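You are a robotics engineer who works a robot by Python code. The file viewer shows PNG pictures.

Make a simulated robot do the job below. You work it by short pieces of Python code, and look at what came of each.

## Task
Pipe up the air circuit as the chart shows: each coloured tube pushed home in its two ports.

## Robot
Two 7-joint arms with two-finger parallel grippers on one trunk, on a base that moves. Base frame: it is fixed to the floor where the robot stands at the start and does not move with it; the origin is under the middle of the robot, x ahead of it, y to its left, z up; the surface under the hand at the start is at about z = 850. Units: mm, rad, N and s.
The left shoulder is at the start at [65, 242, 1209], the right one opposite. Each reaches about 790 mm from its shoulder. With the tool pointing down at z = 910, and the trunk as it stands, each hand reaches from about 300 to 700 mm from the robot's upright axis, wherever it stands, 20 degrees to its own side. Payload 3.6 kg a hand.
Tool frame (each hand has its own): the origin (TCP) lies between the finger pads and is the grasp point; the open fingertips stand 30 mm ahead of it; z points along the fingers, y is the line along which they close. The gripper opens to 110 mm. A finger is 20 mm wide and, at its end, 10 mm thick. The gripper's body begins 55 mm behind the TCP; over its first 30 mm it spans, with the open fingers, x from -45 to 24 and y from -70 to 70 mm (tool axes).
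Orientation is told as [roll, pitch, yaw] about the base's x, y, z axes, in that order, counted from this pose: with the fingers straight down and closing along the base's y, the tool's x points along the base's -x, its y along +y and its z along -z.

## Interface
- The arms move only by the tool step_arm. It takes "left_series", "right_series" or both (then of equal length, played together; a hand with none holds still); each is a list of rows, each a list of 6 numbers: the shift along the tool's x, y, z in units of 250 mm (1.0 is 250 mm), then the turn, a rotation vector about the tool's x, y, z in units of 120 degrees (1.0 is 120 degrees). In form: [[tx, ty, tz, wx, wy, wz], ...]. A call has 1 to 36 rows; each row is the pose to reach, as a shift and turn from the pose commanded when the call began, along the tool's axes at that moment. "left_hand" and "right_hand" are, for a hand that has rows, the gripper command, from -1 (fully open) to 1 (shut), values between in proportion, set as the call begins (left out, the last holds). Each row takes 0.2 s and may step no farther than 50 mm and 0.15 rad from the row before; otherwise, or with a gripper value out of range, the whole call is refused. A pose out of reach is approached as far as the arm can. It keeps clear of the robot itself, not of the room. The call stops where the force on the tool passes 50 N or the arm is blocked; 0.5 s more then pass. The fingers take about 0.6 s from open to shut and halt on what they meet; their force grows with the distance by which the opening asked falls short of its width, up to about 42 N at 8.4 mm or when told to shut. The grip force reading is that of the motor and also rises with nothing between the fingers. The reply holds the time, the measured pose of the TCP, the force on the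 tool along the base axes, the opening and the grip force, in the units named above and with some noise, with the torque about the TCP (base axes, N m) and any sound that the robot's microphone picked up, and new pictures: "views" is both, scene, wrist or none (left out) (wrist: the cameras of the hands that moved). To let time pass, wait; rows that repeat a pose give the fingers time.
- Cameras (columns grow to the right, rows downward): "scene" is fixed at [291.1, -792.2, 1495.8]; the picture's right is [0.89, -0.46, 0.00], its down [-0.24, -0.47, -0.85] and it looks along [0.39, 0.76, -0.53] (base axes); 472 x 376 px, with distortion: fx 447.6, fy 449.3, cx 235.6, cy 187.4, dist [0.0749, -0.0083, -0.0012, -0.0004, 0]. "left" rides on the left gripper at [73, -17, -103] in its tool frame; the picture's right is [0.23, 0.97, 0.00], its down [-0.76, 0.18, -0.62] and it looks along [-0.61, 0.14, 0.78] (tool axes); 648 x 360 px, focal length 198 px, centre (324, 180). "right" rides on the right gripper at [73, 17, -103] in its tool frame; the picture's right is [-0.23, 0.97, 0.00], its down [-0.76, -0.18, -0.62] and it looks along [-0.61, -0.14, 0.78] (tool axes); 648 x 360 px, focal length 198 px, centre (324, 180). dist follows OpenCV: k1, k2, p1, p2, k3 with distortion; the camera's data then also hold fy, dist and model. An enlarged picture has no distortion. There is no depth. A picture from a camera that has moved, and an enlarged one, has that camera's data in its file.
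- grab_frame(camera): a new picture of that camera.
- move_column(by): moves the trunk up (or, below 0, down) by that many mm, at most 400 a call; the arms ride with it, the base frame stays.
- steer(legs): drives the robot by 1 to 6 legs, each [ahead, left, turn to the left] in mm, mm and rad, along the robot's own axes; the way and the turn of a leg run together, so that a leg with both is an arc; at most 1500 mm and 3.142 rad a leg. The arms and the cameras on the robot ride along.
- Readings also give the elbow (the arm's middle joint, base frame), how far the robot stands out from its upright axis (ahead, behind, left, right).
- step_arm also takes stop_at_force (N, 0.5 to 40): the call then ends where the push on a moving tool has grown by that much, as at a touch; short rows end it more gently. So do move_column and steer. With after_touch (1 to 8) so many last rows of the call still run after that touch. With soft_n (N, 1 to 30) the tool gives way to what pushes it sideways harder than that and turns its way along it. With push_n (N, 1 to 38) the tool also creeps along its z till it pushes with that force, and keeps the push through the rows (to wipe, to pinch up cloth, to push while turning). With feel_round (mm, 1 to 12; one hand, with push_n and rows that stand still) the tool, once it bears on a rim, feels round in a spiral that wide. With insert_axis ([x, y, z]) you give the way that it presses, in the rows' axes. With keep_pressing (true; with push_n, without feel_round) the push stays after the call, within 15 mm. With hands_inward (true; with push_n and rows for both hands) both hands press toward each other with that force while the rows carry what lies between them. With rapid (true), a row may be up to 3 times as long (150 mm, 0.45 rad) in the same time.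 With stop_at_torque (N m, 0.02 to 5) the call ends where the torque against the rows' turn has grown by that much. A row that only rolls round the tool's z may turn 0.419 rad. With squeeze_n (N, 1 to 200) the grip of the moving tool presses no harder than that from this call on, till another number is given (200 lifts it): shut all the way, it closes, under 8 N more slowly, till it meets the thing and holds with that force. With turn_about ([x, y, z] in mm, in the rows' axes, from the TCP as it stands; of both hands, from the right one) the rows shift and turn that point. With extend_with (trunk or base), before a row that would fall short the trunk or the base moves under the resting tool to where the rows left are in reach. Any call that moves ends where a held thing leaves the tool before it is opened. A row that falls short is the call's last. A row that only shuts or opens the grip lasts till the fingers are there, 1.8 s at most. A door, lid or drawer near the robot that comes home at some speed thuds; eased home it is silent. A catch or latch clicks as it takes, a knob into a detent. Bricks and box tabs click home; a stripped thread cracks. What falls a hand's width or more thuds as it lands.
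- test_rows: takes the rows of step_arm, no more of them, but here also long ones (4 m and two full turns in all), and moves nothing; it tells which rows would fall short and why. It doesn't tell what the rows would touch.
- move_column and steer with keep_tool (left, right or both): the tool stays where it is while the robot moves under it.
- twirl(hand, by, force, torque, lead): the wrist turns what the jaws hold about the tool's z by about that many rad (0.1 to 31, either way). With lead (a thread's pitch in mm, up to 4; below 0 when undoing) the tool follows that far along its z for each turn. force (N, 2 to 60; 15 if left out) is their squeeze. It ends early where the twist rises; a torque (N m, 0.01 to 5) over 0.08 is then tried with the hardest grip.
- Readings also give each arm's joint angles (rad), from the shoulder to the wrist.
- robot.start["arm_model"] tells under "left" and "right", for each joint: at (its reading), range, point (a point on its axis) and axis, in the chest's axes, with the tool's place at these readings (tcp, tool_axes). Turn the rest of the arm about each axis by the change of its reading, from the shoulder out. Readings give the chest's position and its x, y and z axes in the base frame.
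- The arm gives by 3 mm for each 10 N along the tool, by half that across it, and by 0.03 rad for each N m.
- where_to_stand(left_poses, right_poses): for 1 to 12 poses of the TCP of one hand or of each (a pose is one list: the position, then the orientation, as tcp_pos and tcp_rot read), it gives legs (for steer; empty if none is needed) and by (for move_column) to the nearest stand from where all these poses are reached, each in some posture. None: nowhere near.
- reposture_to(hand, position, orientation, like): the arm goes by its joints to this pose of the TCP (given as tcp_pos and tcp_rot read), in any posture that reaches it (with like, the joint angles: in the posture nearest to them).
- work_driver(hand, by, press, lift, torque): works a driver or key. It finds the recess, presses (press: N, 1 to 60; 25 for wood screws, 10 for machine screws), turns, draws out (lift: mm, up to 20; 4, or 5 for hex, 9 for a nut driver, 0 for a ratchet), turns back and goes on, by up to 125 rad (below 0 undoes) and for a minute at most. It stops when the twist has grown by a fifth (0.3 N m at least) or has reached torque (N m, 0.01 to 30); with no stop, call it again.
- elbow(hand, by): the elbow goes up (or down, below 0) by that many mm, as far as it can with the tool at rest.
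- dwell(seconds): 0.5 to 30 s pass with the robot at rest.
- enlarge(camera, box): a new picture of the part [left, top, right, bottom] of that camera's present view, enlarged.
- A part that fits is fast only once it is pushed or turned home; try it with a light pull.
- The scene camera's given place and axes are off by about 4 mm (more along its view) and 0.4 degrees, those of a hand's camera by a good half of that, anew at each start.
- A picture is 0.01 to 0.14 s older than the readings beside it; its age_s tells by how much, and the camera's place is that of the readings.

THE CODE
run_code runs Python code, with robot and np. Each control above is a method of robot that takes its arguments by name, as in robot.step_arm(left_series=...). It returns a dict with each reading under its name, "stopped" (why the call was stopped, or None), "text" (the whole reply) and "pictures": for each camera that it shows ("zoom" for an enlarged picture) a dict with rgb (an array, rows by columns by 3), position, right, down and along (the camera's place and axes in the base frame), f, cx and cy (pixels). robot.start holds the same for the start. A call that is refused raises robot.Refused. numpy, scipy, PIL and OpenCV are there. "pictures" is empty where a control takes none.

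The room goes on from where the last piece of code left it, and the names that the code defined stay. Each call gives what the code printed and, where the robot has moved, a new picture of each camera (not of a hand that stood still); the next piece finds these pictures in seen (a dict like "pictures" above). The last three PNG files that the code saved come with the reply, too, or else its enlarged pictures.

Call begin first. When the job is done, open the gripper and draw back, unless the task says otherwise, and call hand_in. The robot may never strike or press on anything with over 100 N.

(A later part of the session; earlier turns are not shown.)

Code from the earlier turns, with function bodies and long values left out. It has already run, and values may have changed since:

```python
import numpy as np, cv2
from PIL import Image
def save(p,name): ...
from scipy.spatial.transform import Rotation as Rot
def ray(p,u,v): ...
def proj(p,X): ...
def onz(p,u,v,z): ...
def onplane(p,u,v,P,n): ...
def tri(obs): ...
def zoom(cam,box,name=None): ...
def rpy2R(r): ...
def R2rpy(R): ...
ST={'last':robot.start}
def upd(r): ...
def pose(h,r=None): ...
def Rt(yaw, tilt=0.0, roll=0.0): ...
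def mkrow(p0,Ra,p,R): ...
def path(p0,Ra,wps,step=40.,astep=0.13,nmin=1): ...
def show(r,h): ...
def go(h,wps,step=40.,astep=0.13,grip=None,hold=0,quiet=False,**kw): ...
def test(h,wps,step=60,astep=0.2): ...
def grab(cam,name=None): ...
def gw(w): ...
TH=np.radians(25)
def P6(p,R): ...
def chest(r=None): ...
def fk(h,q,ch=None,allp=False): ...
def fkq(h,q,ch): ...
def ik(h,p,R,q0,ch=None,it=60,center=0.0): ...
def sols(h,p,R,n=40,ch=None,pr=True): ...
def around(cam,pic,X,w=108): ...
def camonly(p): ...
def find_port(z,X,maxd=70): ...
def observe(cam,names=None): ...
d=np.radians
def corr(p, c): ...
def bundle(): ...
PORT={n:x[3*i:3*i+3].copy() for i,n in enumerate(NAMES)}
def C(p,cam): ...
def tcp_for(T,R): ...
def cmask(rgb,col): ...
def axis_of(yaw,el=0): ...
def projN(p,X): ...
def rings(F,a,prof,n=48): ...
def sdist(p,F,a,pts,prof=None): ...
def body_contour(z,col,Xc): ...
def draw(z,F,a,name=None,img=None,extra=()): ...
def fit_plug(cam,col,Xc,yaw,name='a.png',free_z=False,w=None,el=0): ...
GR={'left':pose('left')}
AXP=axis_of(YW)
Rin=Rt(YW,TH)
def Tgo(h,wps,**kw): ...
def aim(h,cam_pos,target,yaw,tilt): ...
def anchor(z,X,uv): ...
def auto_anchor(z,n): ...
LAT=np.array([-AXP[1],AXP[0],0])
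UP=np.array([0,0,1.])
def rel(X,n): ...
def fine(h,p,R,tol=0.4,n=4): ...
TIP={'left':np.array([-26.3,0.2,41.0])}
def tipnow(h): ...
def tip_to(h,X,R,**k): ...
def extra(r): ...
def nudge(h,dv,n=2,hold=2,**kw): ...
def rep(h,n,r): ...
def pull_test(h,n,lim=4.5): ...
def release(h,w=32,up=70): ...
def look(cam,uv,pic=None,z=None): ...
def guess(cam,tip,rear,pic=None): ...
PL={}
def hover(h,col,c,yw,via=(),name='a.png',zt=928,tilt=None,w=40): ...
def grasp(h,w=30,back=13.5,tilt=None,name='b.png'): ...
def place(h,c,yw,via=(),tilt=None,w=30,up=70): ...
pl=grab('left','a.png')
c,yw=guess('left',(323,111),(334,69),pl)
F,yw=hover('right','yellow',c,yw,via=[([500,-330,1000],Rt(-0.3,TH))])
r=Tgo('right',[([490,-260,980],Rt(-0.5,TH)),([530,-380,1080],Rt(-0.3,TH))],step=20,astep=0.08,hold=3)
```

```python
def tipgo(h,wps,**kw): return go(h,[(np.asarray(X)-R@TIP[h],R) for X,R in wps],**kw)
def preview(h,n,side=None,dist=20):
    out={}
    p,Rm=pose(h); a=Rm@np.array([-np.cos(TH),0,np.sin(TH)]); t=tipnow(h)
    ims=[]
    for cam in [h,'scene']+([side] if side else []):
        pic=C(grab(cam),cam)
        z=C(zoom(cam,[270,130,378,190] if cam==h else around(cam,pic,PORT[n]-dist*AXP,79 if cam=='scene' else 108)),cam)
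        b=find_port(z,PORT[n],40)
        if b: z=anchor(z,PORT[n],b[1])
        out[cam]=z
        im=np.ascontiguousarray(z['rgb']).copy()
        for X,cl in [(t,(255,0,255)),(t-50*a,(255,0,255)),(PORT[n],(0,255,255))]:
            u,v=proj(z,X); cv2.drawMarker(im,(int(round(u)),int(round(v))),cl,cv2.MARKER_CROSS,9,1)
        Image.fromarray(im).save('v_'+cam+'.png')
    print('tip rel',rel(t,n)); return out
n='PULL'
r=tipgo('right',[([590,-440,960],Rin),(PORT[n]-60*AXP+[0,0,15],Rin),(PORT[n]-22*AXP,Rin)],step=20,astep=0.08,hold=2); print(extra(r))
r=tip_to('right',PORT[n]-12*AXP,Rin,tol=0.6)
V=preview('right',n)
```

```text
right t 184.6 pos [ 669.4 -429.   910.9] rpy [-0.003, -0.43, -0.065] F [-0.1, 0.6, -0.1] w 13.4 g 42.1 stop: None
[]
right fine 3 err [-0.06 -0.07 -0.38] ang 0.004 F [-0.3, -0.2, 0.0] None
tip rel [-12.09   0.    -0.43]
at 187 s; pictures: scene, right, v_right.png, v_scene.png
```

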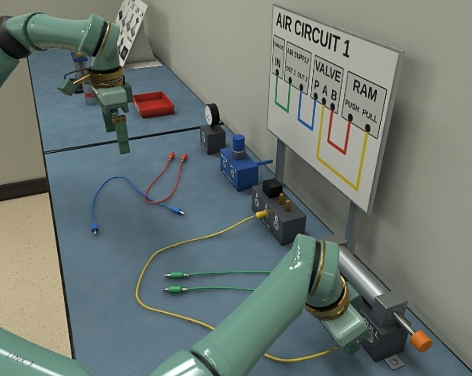

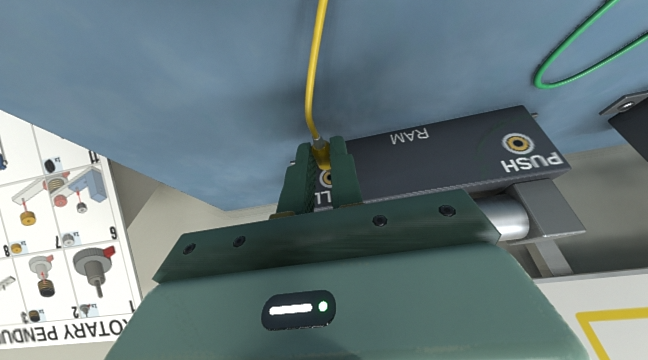

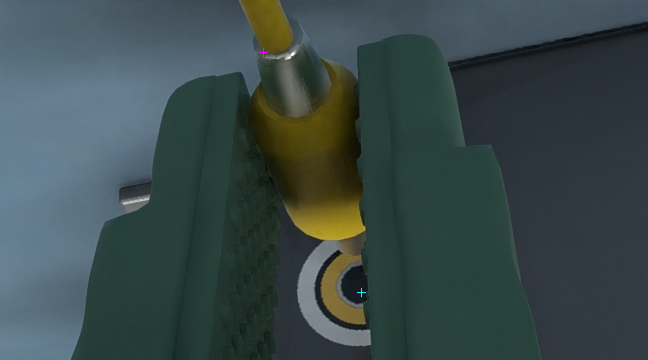

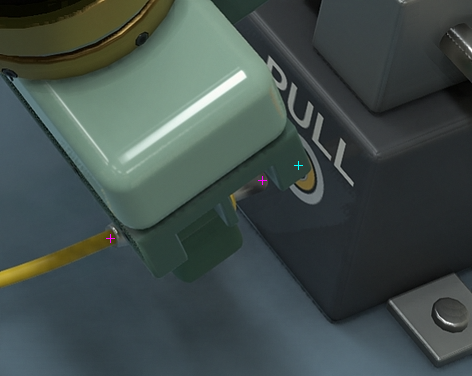

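```python
z=V['right']; print(proj(z,tipnow('right')),proj(z,PORT[n]),proj(z,PORT[n]-12*AXP),proj(z,PORT[n]+LAT),proj(z,PORT[n]+UP))
r=tip_to('right',PORT[n]-3*AXP,Rin,tol=0.6)
V=preview('right',n)
z=V['right']; print(proj(z,tipnow('right')),proj(z,PORT[n]))
```

```text
[346.63 254.99] [360.96 292.33] [347.   257.77] [367.13 291.23] [361.64 297.92]
right fine 4 err [-1.44  2.16  0.92] ang 0.007 F [0.3, 0.6, 0.0] None
tip rel [-4.67  2.25  0.79]
[359.06 251.52] [349.51 263.75]
at 190 s; pictures: scene, right, v_right.png, v_scene.png
```

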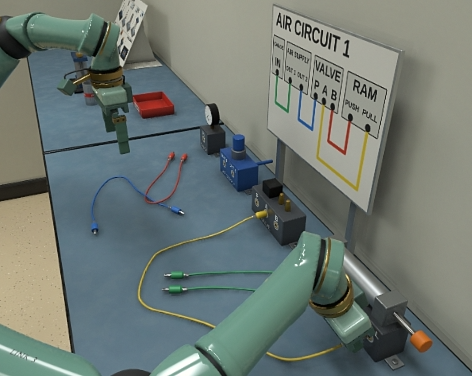

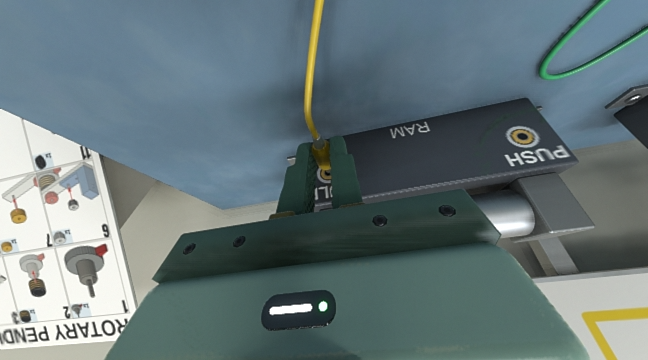

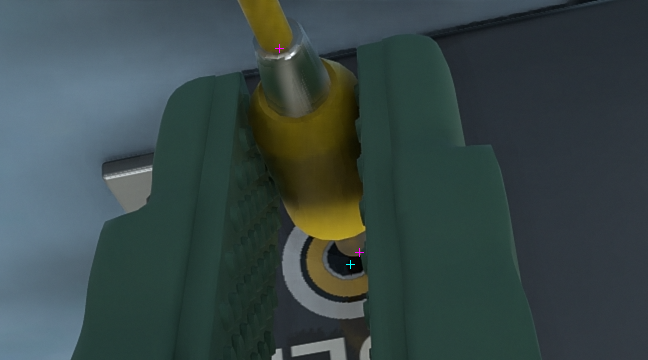

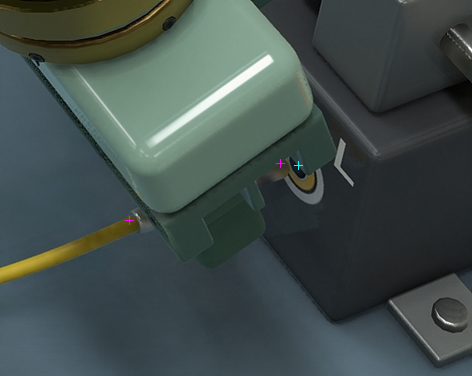

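```python
def settle(t=0.5): return upd(robot.dwell(seconds=t))
def fine(h,p,R,tol=0.5,n=5):
    for i in range(n):
        r=go(h,[(p,R)],step=15,hold=2,quiet=True); st=r['stopped']; r=settle(); q,Rm=pose(h)
        e=np.linalg.norm(q-p); ea=np.linalg.norm(Rot.from_matrix(Rm.T@R).as_rotvec())
        if st or (e<tol and ea<0.009): break
    print(h,'fine',i+1,'err',q-p,'ang %.3f'%ea,'F',r[h+'_wrist_force'],st); return r
def insert(h,n,fmax=20):
    heard=False; last=None
    for i in range(22):
        Fv=np.array(ST['last'][h+'_wrist_force']); side=Fv-(Fv@AXP)*AXP; dep=rel(tipnow(h),n)[0]
        corr_=np.clip(0.1*side,-.5,.5) if np.linalg.norm(side)>1.5 else 0
        r=nudge(h,1.8*AXP+corr_,stop_at_force=12,hold=3); rep(h,n,r)
        heard|=any('snap' in s or 'click' in s for s in extra(r))
        Fa=-np.array(r[h+'_wrist_force'])@AXP; dep=rel(tipnow(h),n)[0]
        if dep<3 and Fa>7: print('ON THE RIM'); return False
        if r['stopped'] or Fa>fmax: break
    print('snap heard:',heard); return heard
r=settle(); rep('right',n,r)
ok=insert('right',n)
V=preview('right',n)
```

```text
tip [-4.66  2.15  0.79] F [-0.39 -0.13 -0.6 ] rot [-0.001, -0.433, -0.064] w 13.4 []
tip [-2.62  1.69  1.59] F [ 0.1   0.01 -0.8 ] rot [-0.001, -0.433, -0.064] w 13.4 []
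tip [-0.23 -1.05  0.39] F [ 0.41 -0.07 -0.1 ] rot [-0.001, -0.433, -0.064] w 13.4 []
tip [0.71 0.08 0.43] F [-2.03 -2.45  0.4 ] rot [-0.004, -0.434, -0.067] w 13.4 []
tip [ 2.26 -2.11  2.03] F [-2.69 -3.1   0.8 ] rot [-0.004, -0.434, -0.067] w 13.4 []
tip [ 2.87 -0.77  1.43] F [-4.02 -2.69  0.6 ] rot [-0.004, -0.434, -0.067] w 13.4 []
tip [ 4.7  -1.06  1.23] F [-3.39 -1.74  0.7 ] rot [-0.002, -0.434, -0.067] w 13.4 []
tip [ 7.01 -2.27  1.15] F [-5.56 -0.79 -0.3 ] rot [-0.005, -0.427, -0.066] w 13.4 []
tip [ 6.92 -0.5   1.29] F [-9.41 -1.66 -0.5 ] rot [-0.002, -0.428, -0.067] w 13.4 []
tip [ 7.62 -2.21  1.25] F [-11.62  -1.62  -1.  ] rot [-0.002, -0.427, -0.066] w 13.4 []
tip [ 9.18 -0.2   1.15] F [-10.93   0.04  -1.5 ] rot [-0.002, -0.427, -0.066] w 13.4 []
tip [10.54 -1.    0.65] F [-9.73  0.02 -1.  ] rot [-0.002, -0.427, -0.066] w 13.4 ['heard: snap']
tip [13.23 -1.41  1.37] F [-13.37   0.47  -1.  ] rot [-0.002, -0.425, -0.066] w 13.4 []
tip [13.25 -1.21  1.35] F [-21.1   -0.68  -0.5 ] rot [0.002, -0.422, -0.065] w 13.4 []
snap heard: True
tip rel [13.25 -1.21  1.35]
at 206 s; pictures: scene, right, v_right.png, v_scene.png
```

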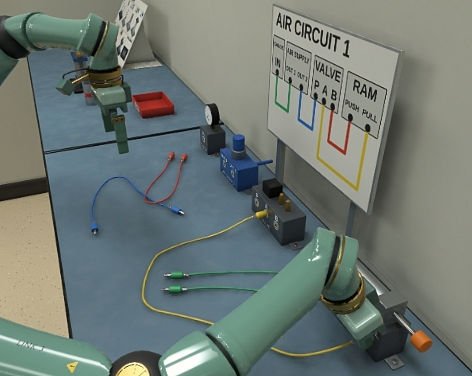

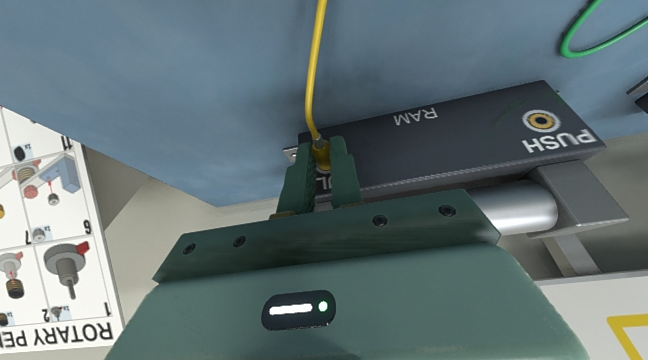

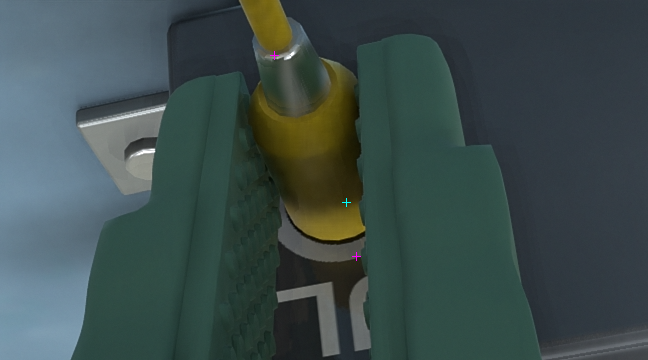

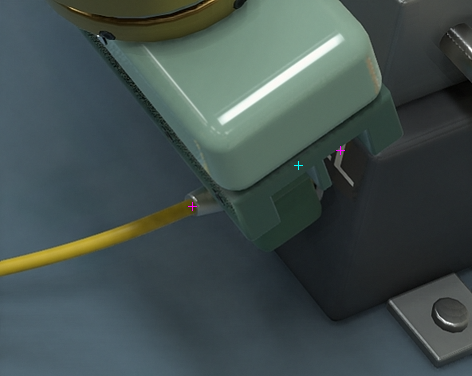

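```python
def pull_test(h,n,lim=4.0):
    d0=rel(tipnow(h),n)[0]
    for i in range(10):
        Fa=np.array(ST['last'][h+'_wrist_force'])@AXP
        r=nudge(h,-float(np.clip((lim+1-Fa)*0.2,0.6,2.5))*AXP,n=1,hold=3)
        if np.array(r[h+'_wrist_force'])@AXP>lim or rel(tipnow(h),n)[0]<d0-3.5: break
    print('pull test: depth before %.1f'%d0); rep(h,n,r)
pull_test('right',n)
release('right')
r=go('right',[([600,-350,1000],Rt(0,d(10))),([470,-200,1060],Rt(0,0))],hold=3,grip=-1)
ps=C(grab('scene'),'scene'); zoom('scene',around('scene',ps,PORT[n]-20*AXP,79),'a.png');
```

```text
pull test: depth before 13.2
tip [14.3  -2.61  2.17] F [ 7.48 -2.38  0.7 ] rot [0.0, -0.445, -0.069] w 13.4 []
right t 212.4 pos [ 701.6 -432.4  914.2] rpy [0.003, -0.438, -0.068] F [0.3, -0.5, 0.7] w 32.7 g 0.1 stop: None
right t 215.6 pos [ 672.5 -429.8  976.9] rpy [0.001, -0.441, -0.066] F [-1.1, 0.3, 0.2] w 32.7 g 0.0 stop: None
right t 218.2 pos [ 473.2 -198.  1061.6] rpy [-0.003, 0.005, -0.007] F [-0.4, -0.7, -0.2] w 110.0 g 0.0 stop: None
at 218 s; pictures: scene, right, a.png
```

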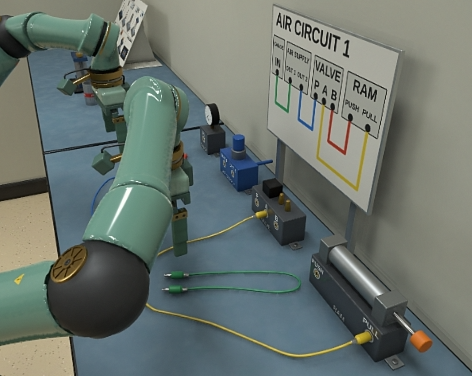

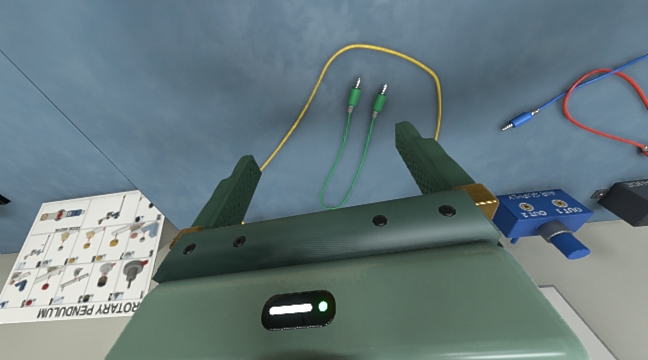

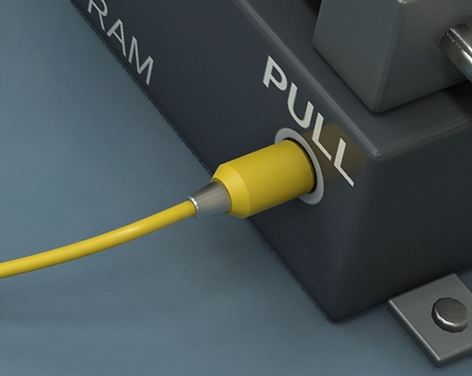

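```python
def ortho(cam,pic=None,z=853,xr=(280,820),yr=(-520,520),s=1.0):
    p=C(pic or grab(cam),cam)
    X,Y=np.meshgrid(np.arange(xr[1],xr[0],-1/s),np.arange(yr[1],yr[0],-1/s),indexing='ij')
    D=np.stack([X,Y,np.full_like(X,z)],-1)-p['position']; zc=D@p['along']; xn=D@p['right']/zc; yn=D@p['down']/zc
    if 'dist' in p:
        r2=xn**2+yn**2; k=1+p['dist'][0]*r2+p['dist'][1]*r2**2; xn,yn=xn*k,yn*k
    u=p['cx']+p['f']*xn; v=p['cy']+p.get('fy',p['f'])*yn; u[zc<1]=-10
    im=cv2.remap(np.ascontiguousarray(p['rgb']).astype(np.uint8),u.astype(np.float32),v.astype(np.float32),cv2.INTER_CUBIC)
    for x_ in range(300,820,100):
        r_=int((xr[1]-x_)*s); im[r_,::3]=255; cv2.putText(im,str(x_),(2,r_-2),0,0.4,(255,255,0))
    for y_ in range(-500,520,100):
        c_=int((yr[1]-y_)*s); im[::3,c_]=255; cv2.putText(im,str(y_),(c_+2,12),0,0.4,(255,255,0))
    return im
Image.fromarray(np.vstack([ortho('right'),ortho('left')])).save('a.png')
for c_,y_ in [([410,-20],0.5),([410,-20],0.9),([400,-90],0.5),([400,-90],0.2),([440,20],0.7),([600,30],-0.2),([560,0],0.0),([600,-20],0.3)]:
    R=Rt(y_,TH)
    for h in ('left','right'):
        q,e,el=ik(h,tcp_for([*c_,855],R),R,ST['last'][h+'_joint angles'],center=0.3); print(h,c_,y_,q,round(e,1),el)
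```

```text
left [410, -20] 0.5 [ 2.53 -0.17 -1.99  2.02  2.16 -1.43  2.93] 0.0 [ 368.14  163.39 1228.27]
right [410, -20] 0.5 [ 2.    0.41 -1.67  2.41  1.71 -1.72  2.07] 0.0 [ 418.55 -337.69 1087.23]
left [410, -20] 0.9 [ 2.69 -0.33 -2.13  1.86  2.48 -1.31  3.  ] 1.3 [ 329.17  118.71 1250.62]
right [410, -20] 0.9 [ 1.83  0.55 -1.52  2.4   1.7  -1.63  1.47] 0.0 [ 404.74 -377.27 1042.1 ]
left [400, -90] 0.5 [ 2.47 -0.35 -1.92  1.77  2.26 -1.55  2.94] 0.0 [ 361.5   109.75 1203.49]
right [400, -90] 0.5 [ 1.93  0.7  -1.61  2.51  1.71 -1.75  1.96] 32.4 [ 380.71 -417.89 1065.81]
left [400, -90] 0.2 [ 2.37 -0.25 -1.85  1.9   2.06 -1.59  2.78] 0.0 [ 384.96  137.8  1186.08]
right [400, -90] 0.2 [ 2.11  0.55 -1.76  2.51  1.76 -1.78  2.41] 22.7 [ 397.39 -378.37 1112.18]
left [440, 20] 0.7 [ 2.55 -0.1  -2.1   2.    2.21 -1.41  2.96] 0.0 [ 370.91  187.47 1233.51]
right [440, 20] 0.7 [ 1.89  0.36 -1.57  2.23  1.69 -1.67  1.71] 0.0 [ 424.96 -323.9  1056.59]
left [600, 30] -0.2 [ 1.83  0.36 -1.52  1.74  1.68 -1.74  1.73] 0.0 [ 425.33  325.34 1042.37]
right [600, 30] -0.2 [ 1.94  0.06 -1.66  1.48  1.8  -1.85  2.22] 0.0 [ 435.44 -230.94 1072.61]
left [560, 0] 0.0 [ 1.96  0.23 -1.66  1.79  1.77 -1.79  2.15] 0.0 [ 432.18  286.41 1077.5 ]
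right [560, 0] 0.0 [ 1.96  0.24 -1.66  1.8   1.77 -1.79  2.15] 0.0 [ 431.82 -286.45 1076.77]
left [600, -20] 0.3 [ 1.98  0.05 -1.7   1.47  1.85 -1.85  2.32] 0.0 [ 434.54  230.3  1081.66]
right [600, -20] 0.3 [ 1.8   0.36 -1.48  1.73  1.67 -1.73  1.61] 0.0 [ 424.81 -323.02 1033.52]
at 218 s; pictures: a.png
```

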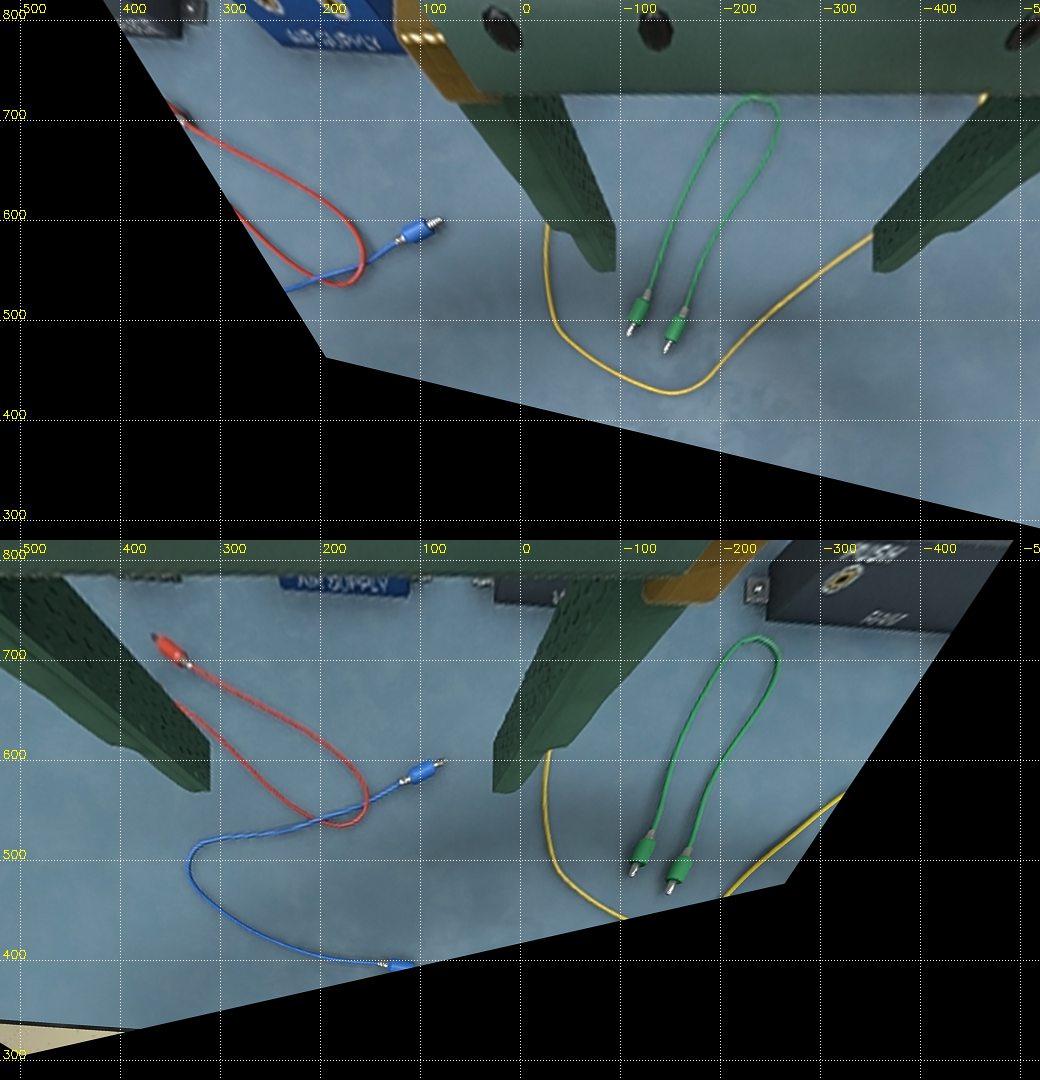

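```python
r=go('right',[([540,-430,1050],Rt(0,d(20)))],hold=1)
F,yw=hover('left','red',[710,350],0.85,via=[([620,270,1000],Rt(0.5,TH))])
```

```text
right t 220.1 pos [ 540.1 -432.3 1050.4] rpy [-0.001, -0.347, 0.0] F [0.2, 0.4, -0.1] w 110.0 g 0.2 stop: None
left t 223.0 pos [703.7 340.7 954.3] rpy [-0.003, -0.436, 0.85] F [-0.3, 0.0, 0.6] w 39.6 g 0.0 stop: None
[2.224, 0.597, -1.976, 1.169, 2.011, -1.709, 1.918] []
red front [713.13 354.92 856.5 ] yaw 0.909 rms 0.14
at 223 s; pictures: scene, right, left, a.png
```

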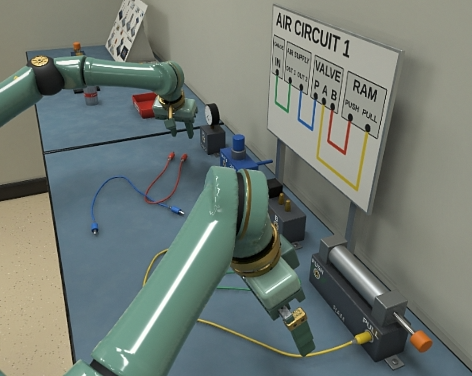

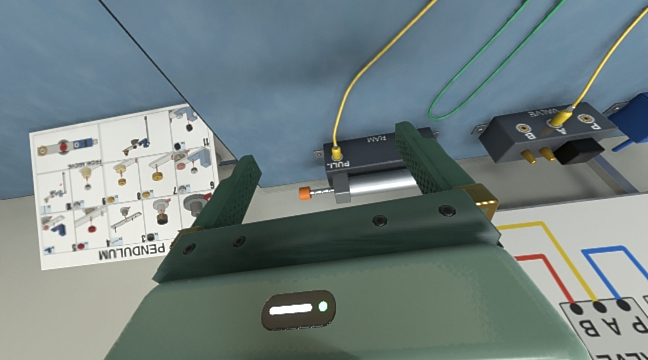

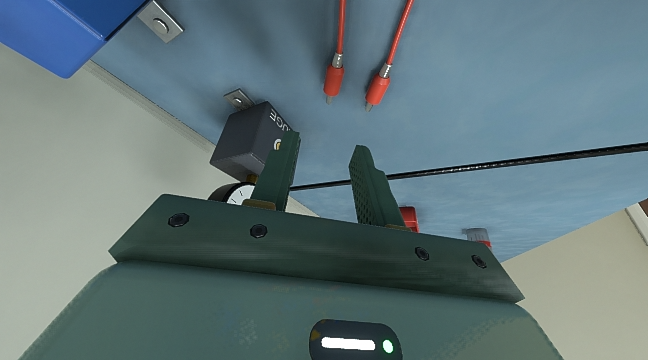

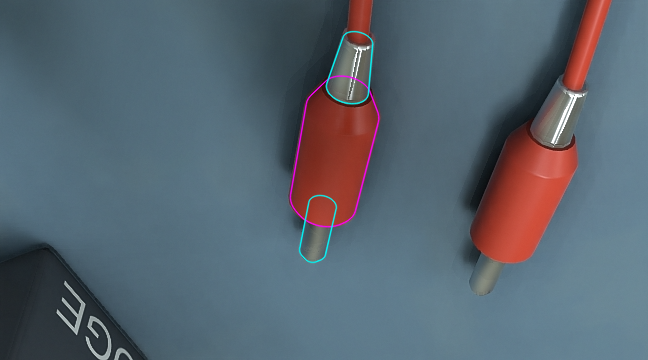

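```python
EST={h:pose(h) for h in ('left','right')}
def blend(h,pred,r,al=0.35):
    m=pose(h,r)
    bad=r['stopped'] or any('out of reach' in s for s in extra(r))
    if bad or np.linalg.norm(m[0]-pred[0])>12: EST[h]=m; return
    Fv=np.linalg.norm(r[h+'_wrist_force'])
    if Fv>2.5 or np.linalg.norm(m[0]-pred[0])>4.5: al=0.1
    EST[h]=(pred[0]+al*(m[0]-pred[0]),pred[1]@Rot.from_rotvec(al*Rot.from_matrix(pred[1].T@m[1]).as_rotvec()).as_matrix())
def go(h,wps,step=40.,astep=0.13,grip=None,hold=0,quiet=False,**kw):
    p0,Ra=EST[h]
    P=path(p0,Ra,wps,step,astep); P+= [P[-1]]*hold
    while P:
        p0,Ra=EST[h]
        k=len(P) if len(P)<=36 else 30
        for i in range(k):
            if np.linalg.norm(Rot.from_matrix(Ra.T@P[i][1]).as_rotvec())>2.8: k=i;break
        rows=[mkrow(p0,Ra,p,R) for p,R in P[:k]]; pred=P[k-1]; P=P[k:]
        a={h+'_series':rows}; a.update(kw)
        if grip is not None: a[h+'_hand']=grip
        r=upd(robot.step_arm(**a)); blend(h,pred,r,0.35 if (hold>=2 and not P) else 0.1)
        if extra(r) and not r['stopped']: print('  !',extra(r))
        if r['stopped']: break
    if not quiet: show(r,h)
    return r
def nudge(h,dv,n=2,hold=2,**kw):
    p0,Ra=EST[h]; rows=[list(Ra.T@(np.asarray(dv)*(i+1)/n)/250.)+[0,0,0] for i in range(n)]; rows+=[rows[-1]]*hold
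    r=upd(robot.step_arm(**{h+'_series':rows},**kw)); blend(h,(p0+dv,Ra),r); return r
def grasp(h,w=30,back=13.5,tilt=None,name='b.png'):
    tilt=TH if tilt is None else tilt
    F,yw,col=PL[h]; a=axis_of(yw); R=Rt(yw,tilt); T=F-back*a
    for z_ in (895,880,872,866,861):
        T[2]=z_; r=Tgo(h,[(T,R)],grip=gw(w),hold=2,step=20,quiet=True,**({'stop_at_force':5} if z_<870 else {}))
        if r['stopped']: print('EARLY TOUCH',z_); return None
    T[2]=849; r=go(h,[(tcp_for(T,R),R)],step=1.5,stop_at_force=3,quiet=True)
    p,Rm=pose(h); Tm=p+30*Rm[:,2]; print('touch T',Tm,'stopped',bool(r['stopped']))
    if Tm[2]>858: print('HIGH TOUCH'); return None
    T[2]=Tm[2]; EST[h]=(tcp_for(T,R),R)
    r=nudge(h,[0,0,0.4],n=1,hold=0)
    r=nudge(h,np.zeros(3),n=1,hold=3,**{h+'_hand':1}); show(r,h)
    p,Rm=EST[h]; t=Rm.T@(F+14.4*a-p); print('tip in tool',t)
    GR[h]=(p,Rm)
    r=go(h,[(p+[0,0,25],R)],step=10,hold=2)
    z=zoom(h,[270,130,378,190],name)
    return r
TIP['left']=np.array([-26.0,0.2,40.4]); TIP['right']=np.array([-26.0,0.8,40.3])
r=grasp('left')
if r:
    r=Tgo('left',[([690,320,940],Rt(0.8,TH)),([660,180,1010],Rt(0.2,TH)),([620,20,990],Rt(-0.3,TH))],step=20,astep=0.08,hold=3)
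```

```text
touch T [703.52 343.77 854.31] stopped True
left t 230.6 pos [695.9 333.3 882. ] rpy [0.001, -0.436, 0.908] F [-0.5, -0.5, -0.5] w 13.7 g 42.1 stop: None
tip in tool [-26.63  -0.17  40.52]
left t 231.7 pos [696.3 334.  908.8] rpy [0.001, -0.436, 0.908] F [-0.8, -0.3, -0.9] w 13.7 g 42.1 stop: None
left t 236.7 pos [ 608.6   21.9 1014.4] rpy [0.004, -0.438, -0.305] F [0.3, 0.1, 0.0] w 13.7 g 42.5 stop: None
at 237 s; pictures: scene, left, b.png
```

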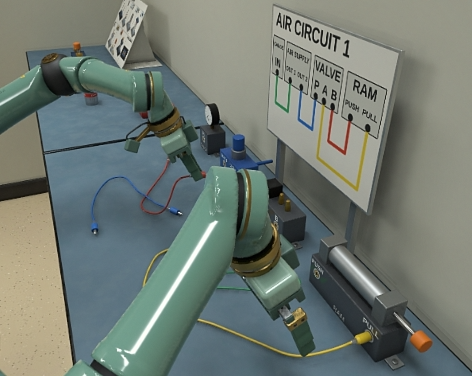

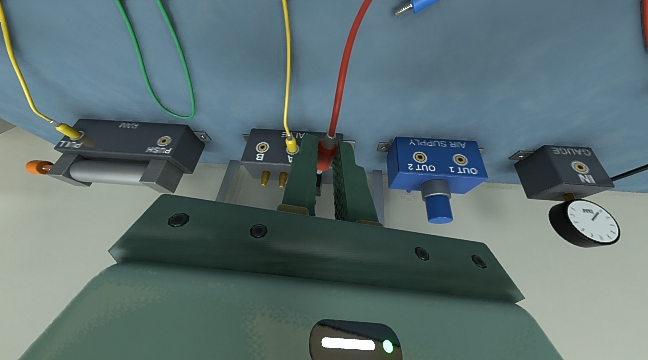

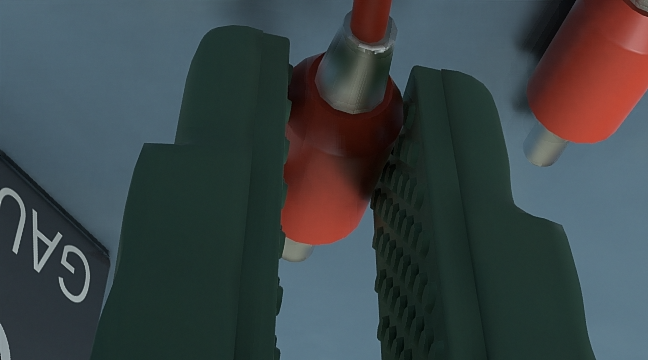

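```python
r=place('left',[605,15],-0.35,via=[([610,15,930],Rt(-0.35,TH))])
r=go('left',[([470,110,1080],Rt(-0.2,0))],hold=4,grip=-1)
Image.fromarray(ortho('left')).save('a.png')
```

```text
left t 238.8 pos [592.1  20.1 889.2] rpy [0.006, -0.435, -0.345] F [-0.6, 0.2, 0.2] w 13.7 g 42.0 stop: None
down T [605.56  15.89 854.79]
left t 244.6 pos [593.1  20.5 952.1] rpy [0.006, -0.435, -0.353] F [-0.2, -0.7, -0.2] w 30.6 g 0.0 stop: None
left t 248.0 pos [ 471.3  110.5 1078.4] rpy [-0.004, -0.007, -0.204] F [-0.5, -0.7, 0.5] w 109.7 g 0.0 stop: None
at 248 s; pictures: scene, left, a.png
```

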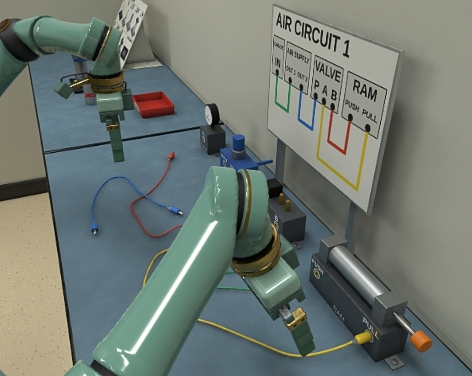

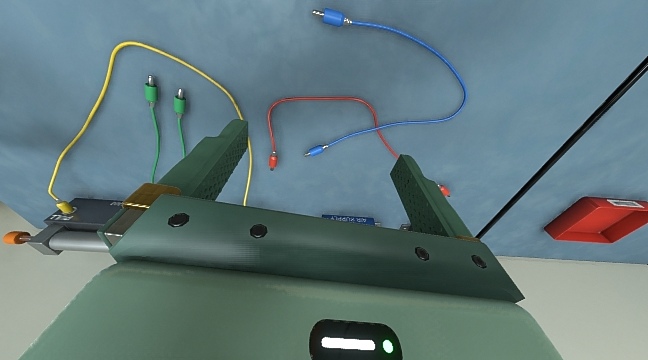

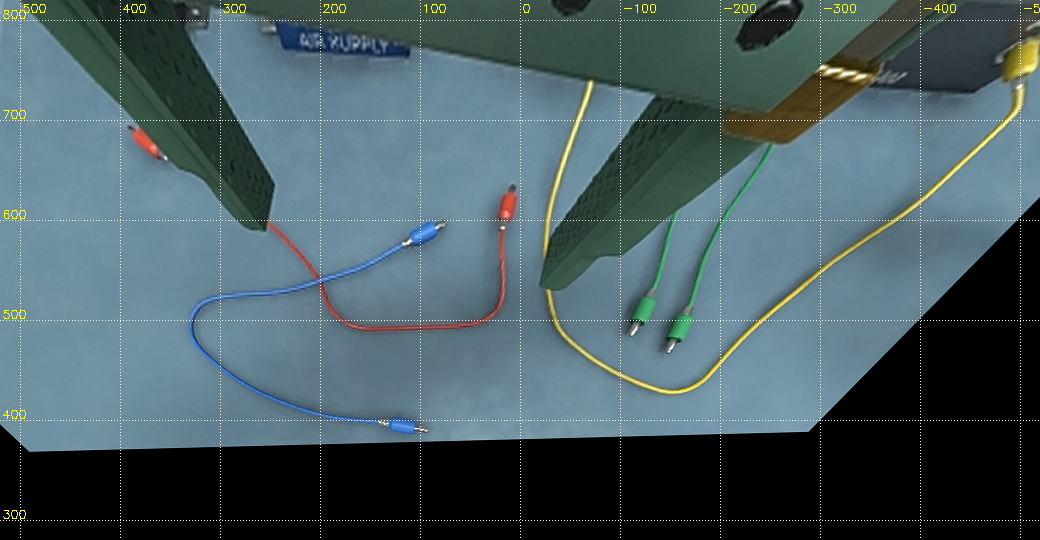

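```python
c,yw=guess('left',(304,155),(329,146))
F,yw=hover('left','blue',c,yw)
```

```text
guess [585.16  97.81 856.5 ] yaw -1.15 len 50
left t 250.4 pos [580.4 111.  954.6] rpy [-0.004, -0.438, -1.15] F [0.4, -0.7, 0.1] w 39.6 g 0.1 stop: None
[1.82, 0.661, -1.264, 1.726, 2.138, -1.7, 0.429] []
blue front [591.91  87.65 856.5 ] yaw -1.096 rms 0.26
at 250 s; pictures: scene, left, a.png
```

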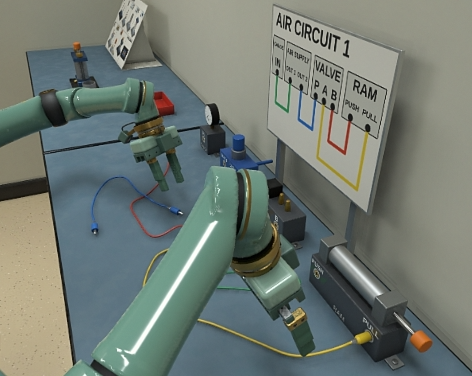

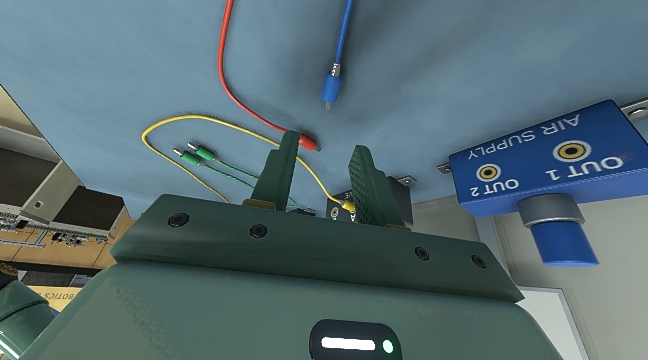

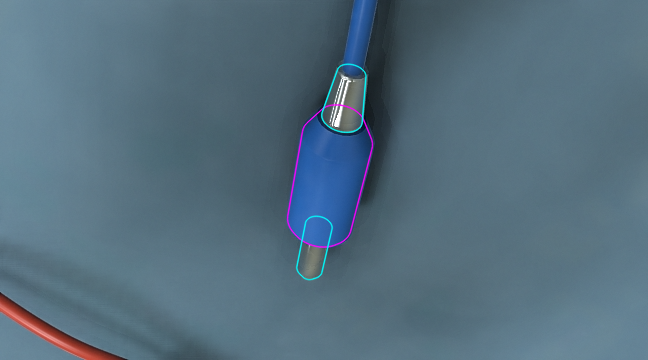

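```python
r=grasp('left')
if r:
    r=place('left',[447,115],-1.65,via=[([560,100,950],Rt(-1.2,TH)),([450,115,950],Rt(-1.65,TH))])
    F,yw=hover('left','red',[675,372],0.9,via=[([500,180,1020],Rt(-0.8,TH)),([620,300,1000],Rt(0.5,TH))])
```

```text
touch T [586.83  99.64 853.63] stopped True
left t 258.4 pos [579.8 110.3 882.3] rpy [-0.002, -0.442, -1.097] F [0.5, 0.0, -0.3] w 13.7 g 42.0 stop: None
tip in tool [-25.88   0.03  39.84]
left t 259.5 pos [580.8 112.4 906.2] rpy [-0.002, -0.442, -1.097] F [0.6, -0.3, 0.2] w 13.7 g 41.8 stop: None
left t 263.5 pos [449.2 126.9 891.9] rpy [-0.005, -0.432, -1.646] F [1.1, -0.2, -0.1] w 13.7 g 42.3 stop: None
down T [446.81 115.09 855.96]
left t 269.5 pos [448.8 127.2 953.3] rpy [0.002, -0.436, -1.651] F [0.3, 0.3, 0.9] w 30.4 g 0.1 stop: None
left t 274.6 pos [667.6 362.8 954.5] rpy [0.0, -0.435, 0.9] F [-0.5, -0.1, 0.2] w 40.5 g 0.0 stop: None
[2.124, 0.763, -1.74, 1.368, 1.939, -1.925, 2.103] []
red front [689.81 373.43 856.5 ] yaw 0.905 rms 0.13
at 275 s; pictures: scene, left, b.png, a.png
```

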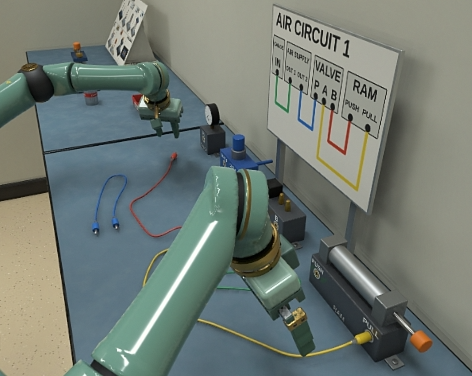

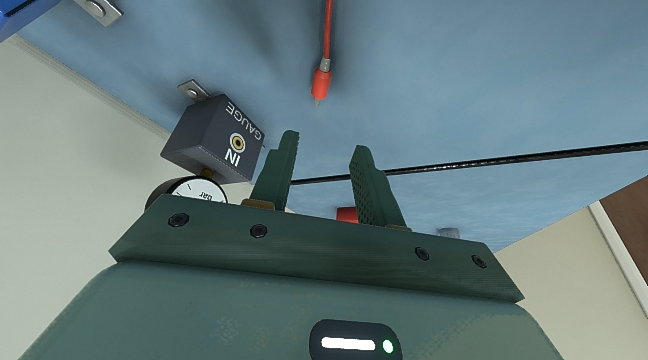

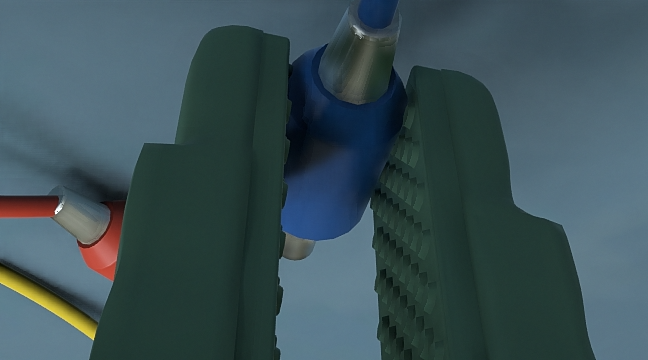

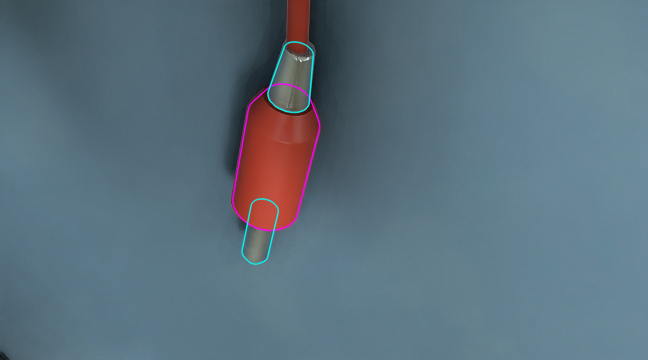

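```python
r=grasp('left')
if r:
    r=place('left',[650,68],0.0,via=[([680,340,940],Rt(0.8,TH)),([680,190,980],Rt(0.4,TH)),([655,70,940],Rt(0.0,TH))])
    r=go('left',[([540,260,1060],Rt(0,d(10)))],hold=2,grip=-1)
    F,yw=hover('right','red',[607,14],-0.2,via=[([560,-150,1010],Rt(-0.1,TH))])
```

```text
touch T [680.65 362.37 854.51] stopped True
left t 282.2 pos [673.  353.4 881.9] rpy [-0.004, -0.436, 0.904] F [-0.9, -0.6, -0.7] w 13.5 g 42.0 stop: None
tip in tool [-26.22  -0.36  40.21]
left t 283.4 pos [671.7 352.7 908.1] rpy [-0.004, -0.436, 0.904] F [0.3, 0.3, -0.3] w 13.5 g 42.1 stop: None
left t 288.7 pos [638.   67.1 890.6] rpy [-0.003, -0.441, 0.004] F [-0.5, -0.8, -1.1] w 13.5 g 42.0 stop: None
down T [649.83  69.1  854.64]
left t 294.8 pos [638.2  66.5 951. ] rpy [0.001, -0.431, 0.0] F [-0.1, -0.3, -0.1] w 30.8 g 0.1 stop: None
left t 296.9 pos [ 539.7  259.2 1060.2] rpy [0.003, -0.182, 0.0] F [-0.7, 0.4, -0.1] w 110.0 g 0.0 stop: None
right t 300.4 pos [592.9  18.9 955.3] rpy [0.001, -0.437, -0.198] F [0.2, -0.4, 0.5] w 39.8 g 0.0 stop: None
[2.117, 0.094, -1.646, 1.471, 1.988, -1.873, 2.168] []
red front [628.34  47.07 856.5 ] yaw -0.212 rms 0.31
at 300 s; pictures: scene, right, left, b.png, a.png
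```

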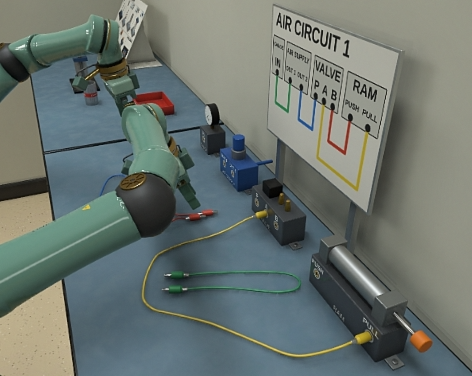

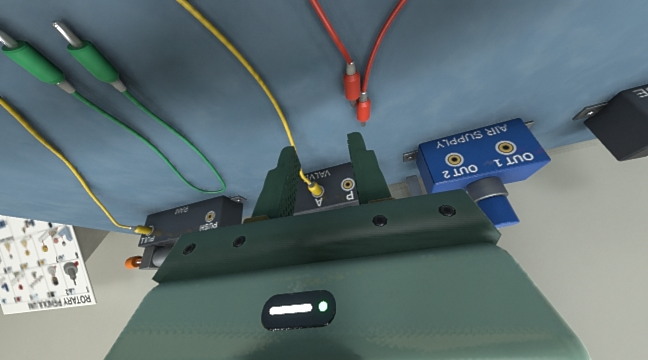

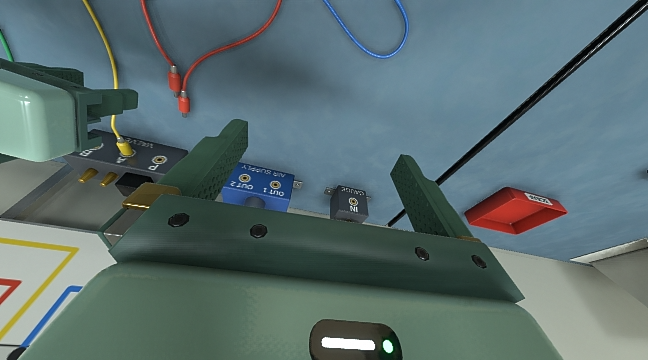

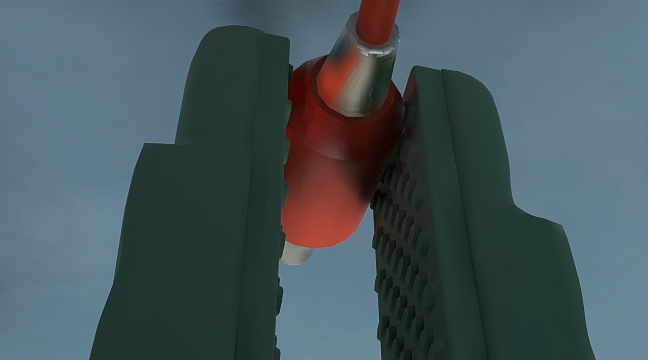

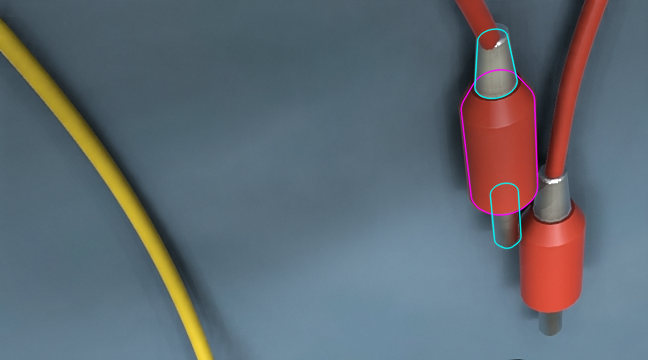

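```python
c,yw=guess('right',(362,126),(364,91))
F,yw=hover('right','red',c,yw)
```

```text
guess [652.26  51.64 856.5 ] yaw -0.27 len 50
right t 301.7 pos [638.7  55.4 954.6] rpy [-0.006, -0.44, -0.27] F [-0.4, 0.0, -0.1] w 39.8 g 0.0 stop: None
[2.073, -0.117, -1.635, 1.058, 1.955, -1.871, 2.037] []
red front [664.45  50.65 856.5 ] yaw -0.241 rms 0.46
at 302 s; pictures: scene, right, a.png
```

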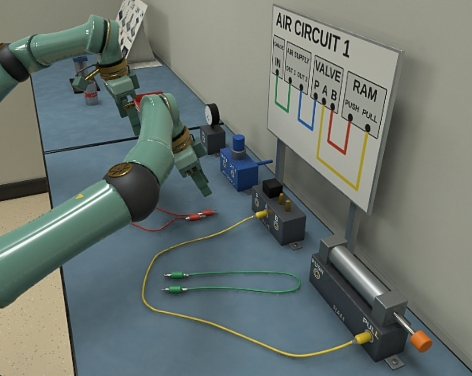

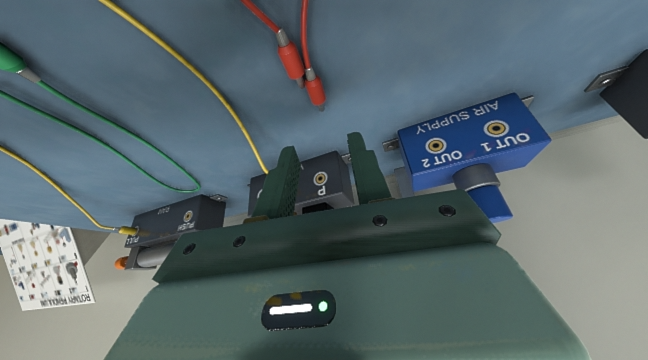

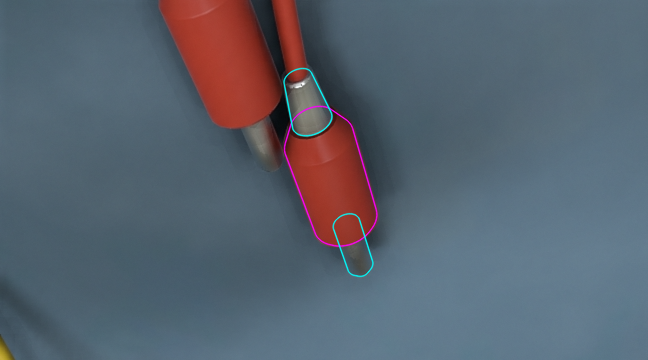

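```python
for c_,y_ in [([660,130],0.3),([650,150],0.4),([660,110],0.1)]:
    R=Rt(y_,TH); q,e,el=ik('right',tcp_for([*c_,855],R),R,ST['last']['right_joint angles'],center=0.3); print(c_,y_,q,round(e,1),el)
r=grasp('right',back=8.5)
R=Rt(0.35,TH)
test('right',[(tcp_for([650,140,900],R),R),(tcp_for([650,140,856],R),R)],step=30)
```

```text
[660, 130] 0.3 [ 1.78 -0.22 -1.39  0.91  1.56 -1.65  1.33] 0.0 [ 419.98 -143.16 1029.75]
[650, 150] 0.4 [ 1.78 -0.25 -1.39  0.9   1.57 -1.61  1.23] 0.0 [ 416.9  -134.16 1029.89]
[660, 110] 0.1 [ 1.79 -0.21 -1.42  0.95  1.57 -1.73  1.58] 0.0 [ 421.84 -148.5  1032.23]
touch T [655.1   52.02 854.04] stopped True
right t 309.5 pos [642.9  55.1 881.5] rpy [-0.001, -0.437, -0.238] F [-0.3, -0.3, -0.5] w 12.9 g 41.8 stop: None
tip in tool [-22.1    0.45  37.89]
right t 310.6 pos [643.8  55.1 906.8] rpy [0.001, -0.437, -0.238] F [0.1, -0.8, 0.2] w 12.9 g 42.7 stop: None
5 every row is in reach
at 311 s; pictures: scene, right, b.png
```

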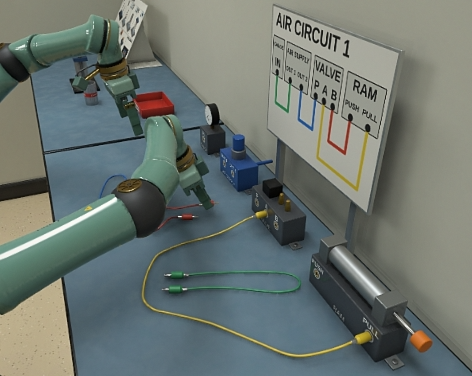

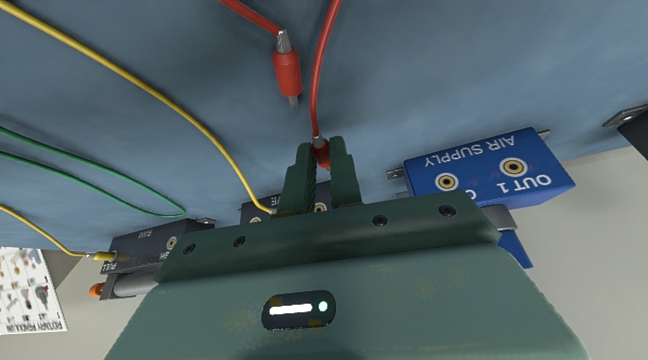

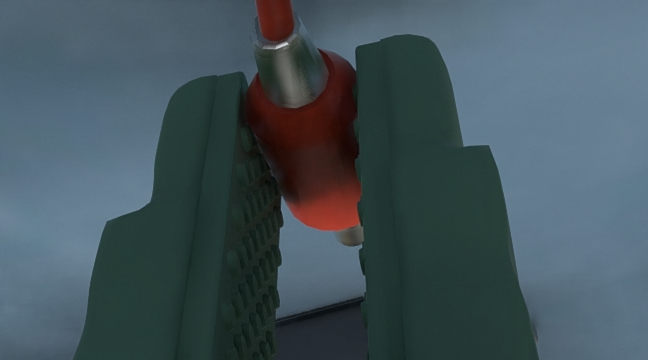

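```python
r=place('right',[665,140],0.15,via=[([665,140,895],Rt(0.15,TH))])
F,yw=hover('right','red',[616,50],-0.2)
```

```text
right t 312.7 pos [653.1 137.5 891. ] rpy [0.002, -0.435, 0.152] F [-1.0, 0.9, 0.4] w 13.3 g 41.8 stop: None
down T [666.4  141.01 854.29]
right t 318.8 pos [650.6 139.5 952.5] rpy [0.002, -0.435, 0.152] F [1.4, 0.6, -0.9] w 30.3 g 0.0 stop: None
right t 320.3 pos [602.8  50.9 955.8] rpy [-0.003, -0.436, -0.2] F [-0.6, 0.4, -0.4] w 40.2 g 0.0 stop: None
[2.077, -0.026, -1.6, 1.302, 1.969, -1.918, 2.14] []
red front [614.46  58.03 856.5 ] yaw -0.432 rms 0.17
at 320 s; pictures: scene, right, a.png
```

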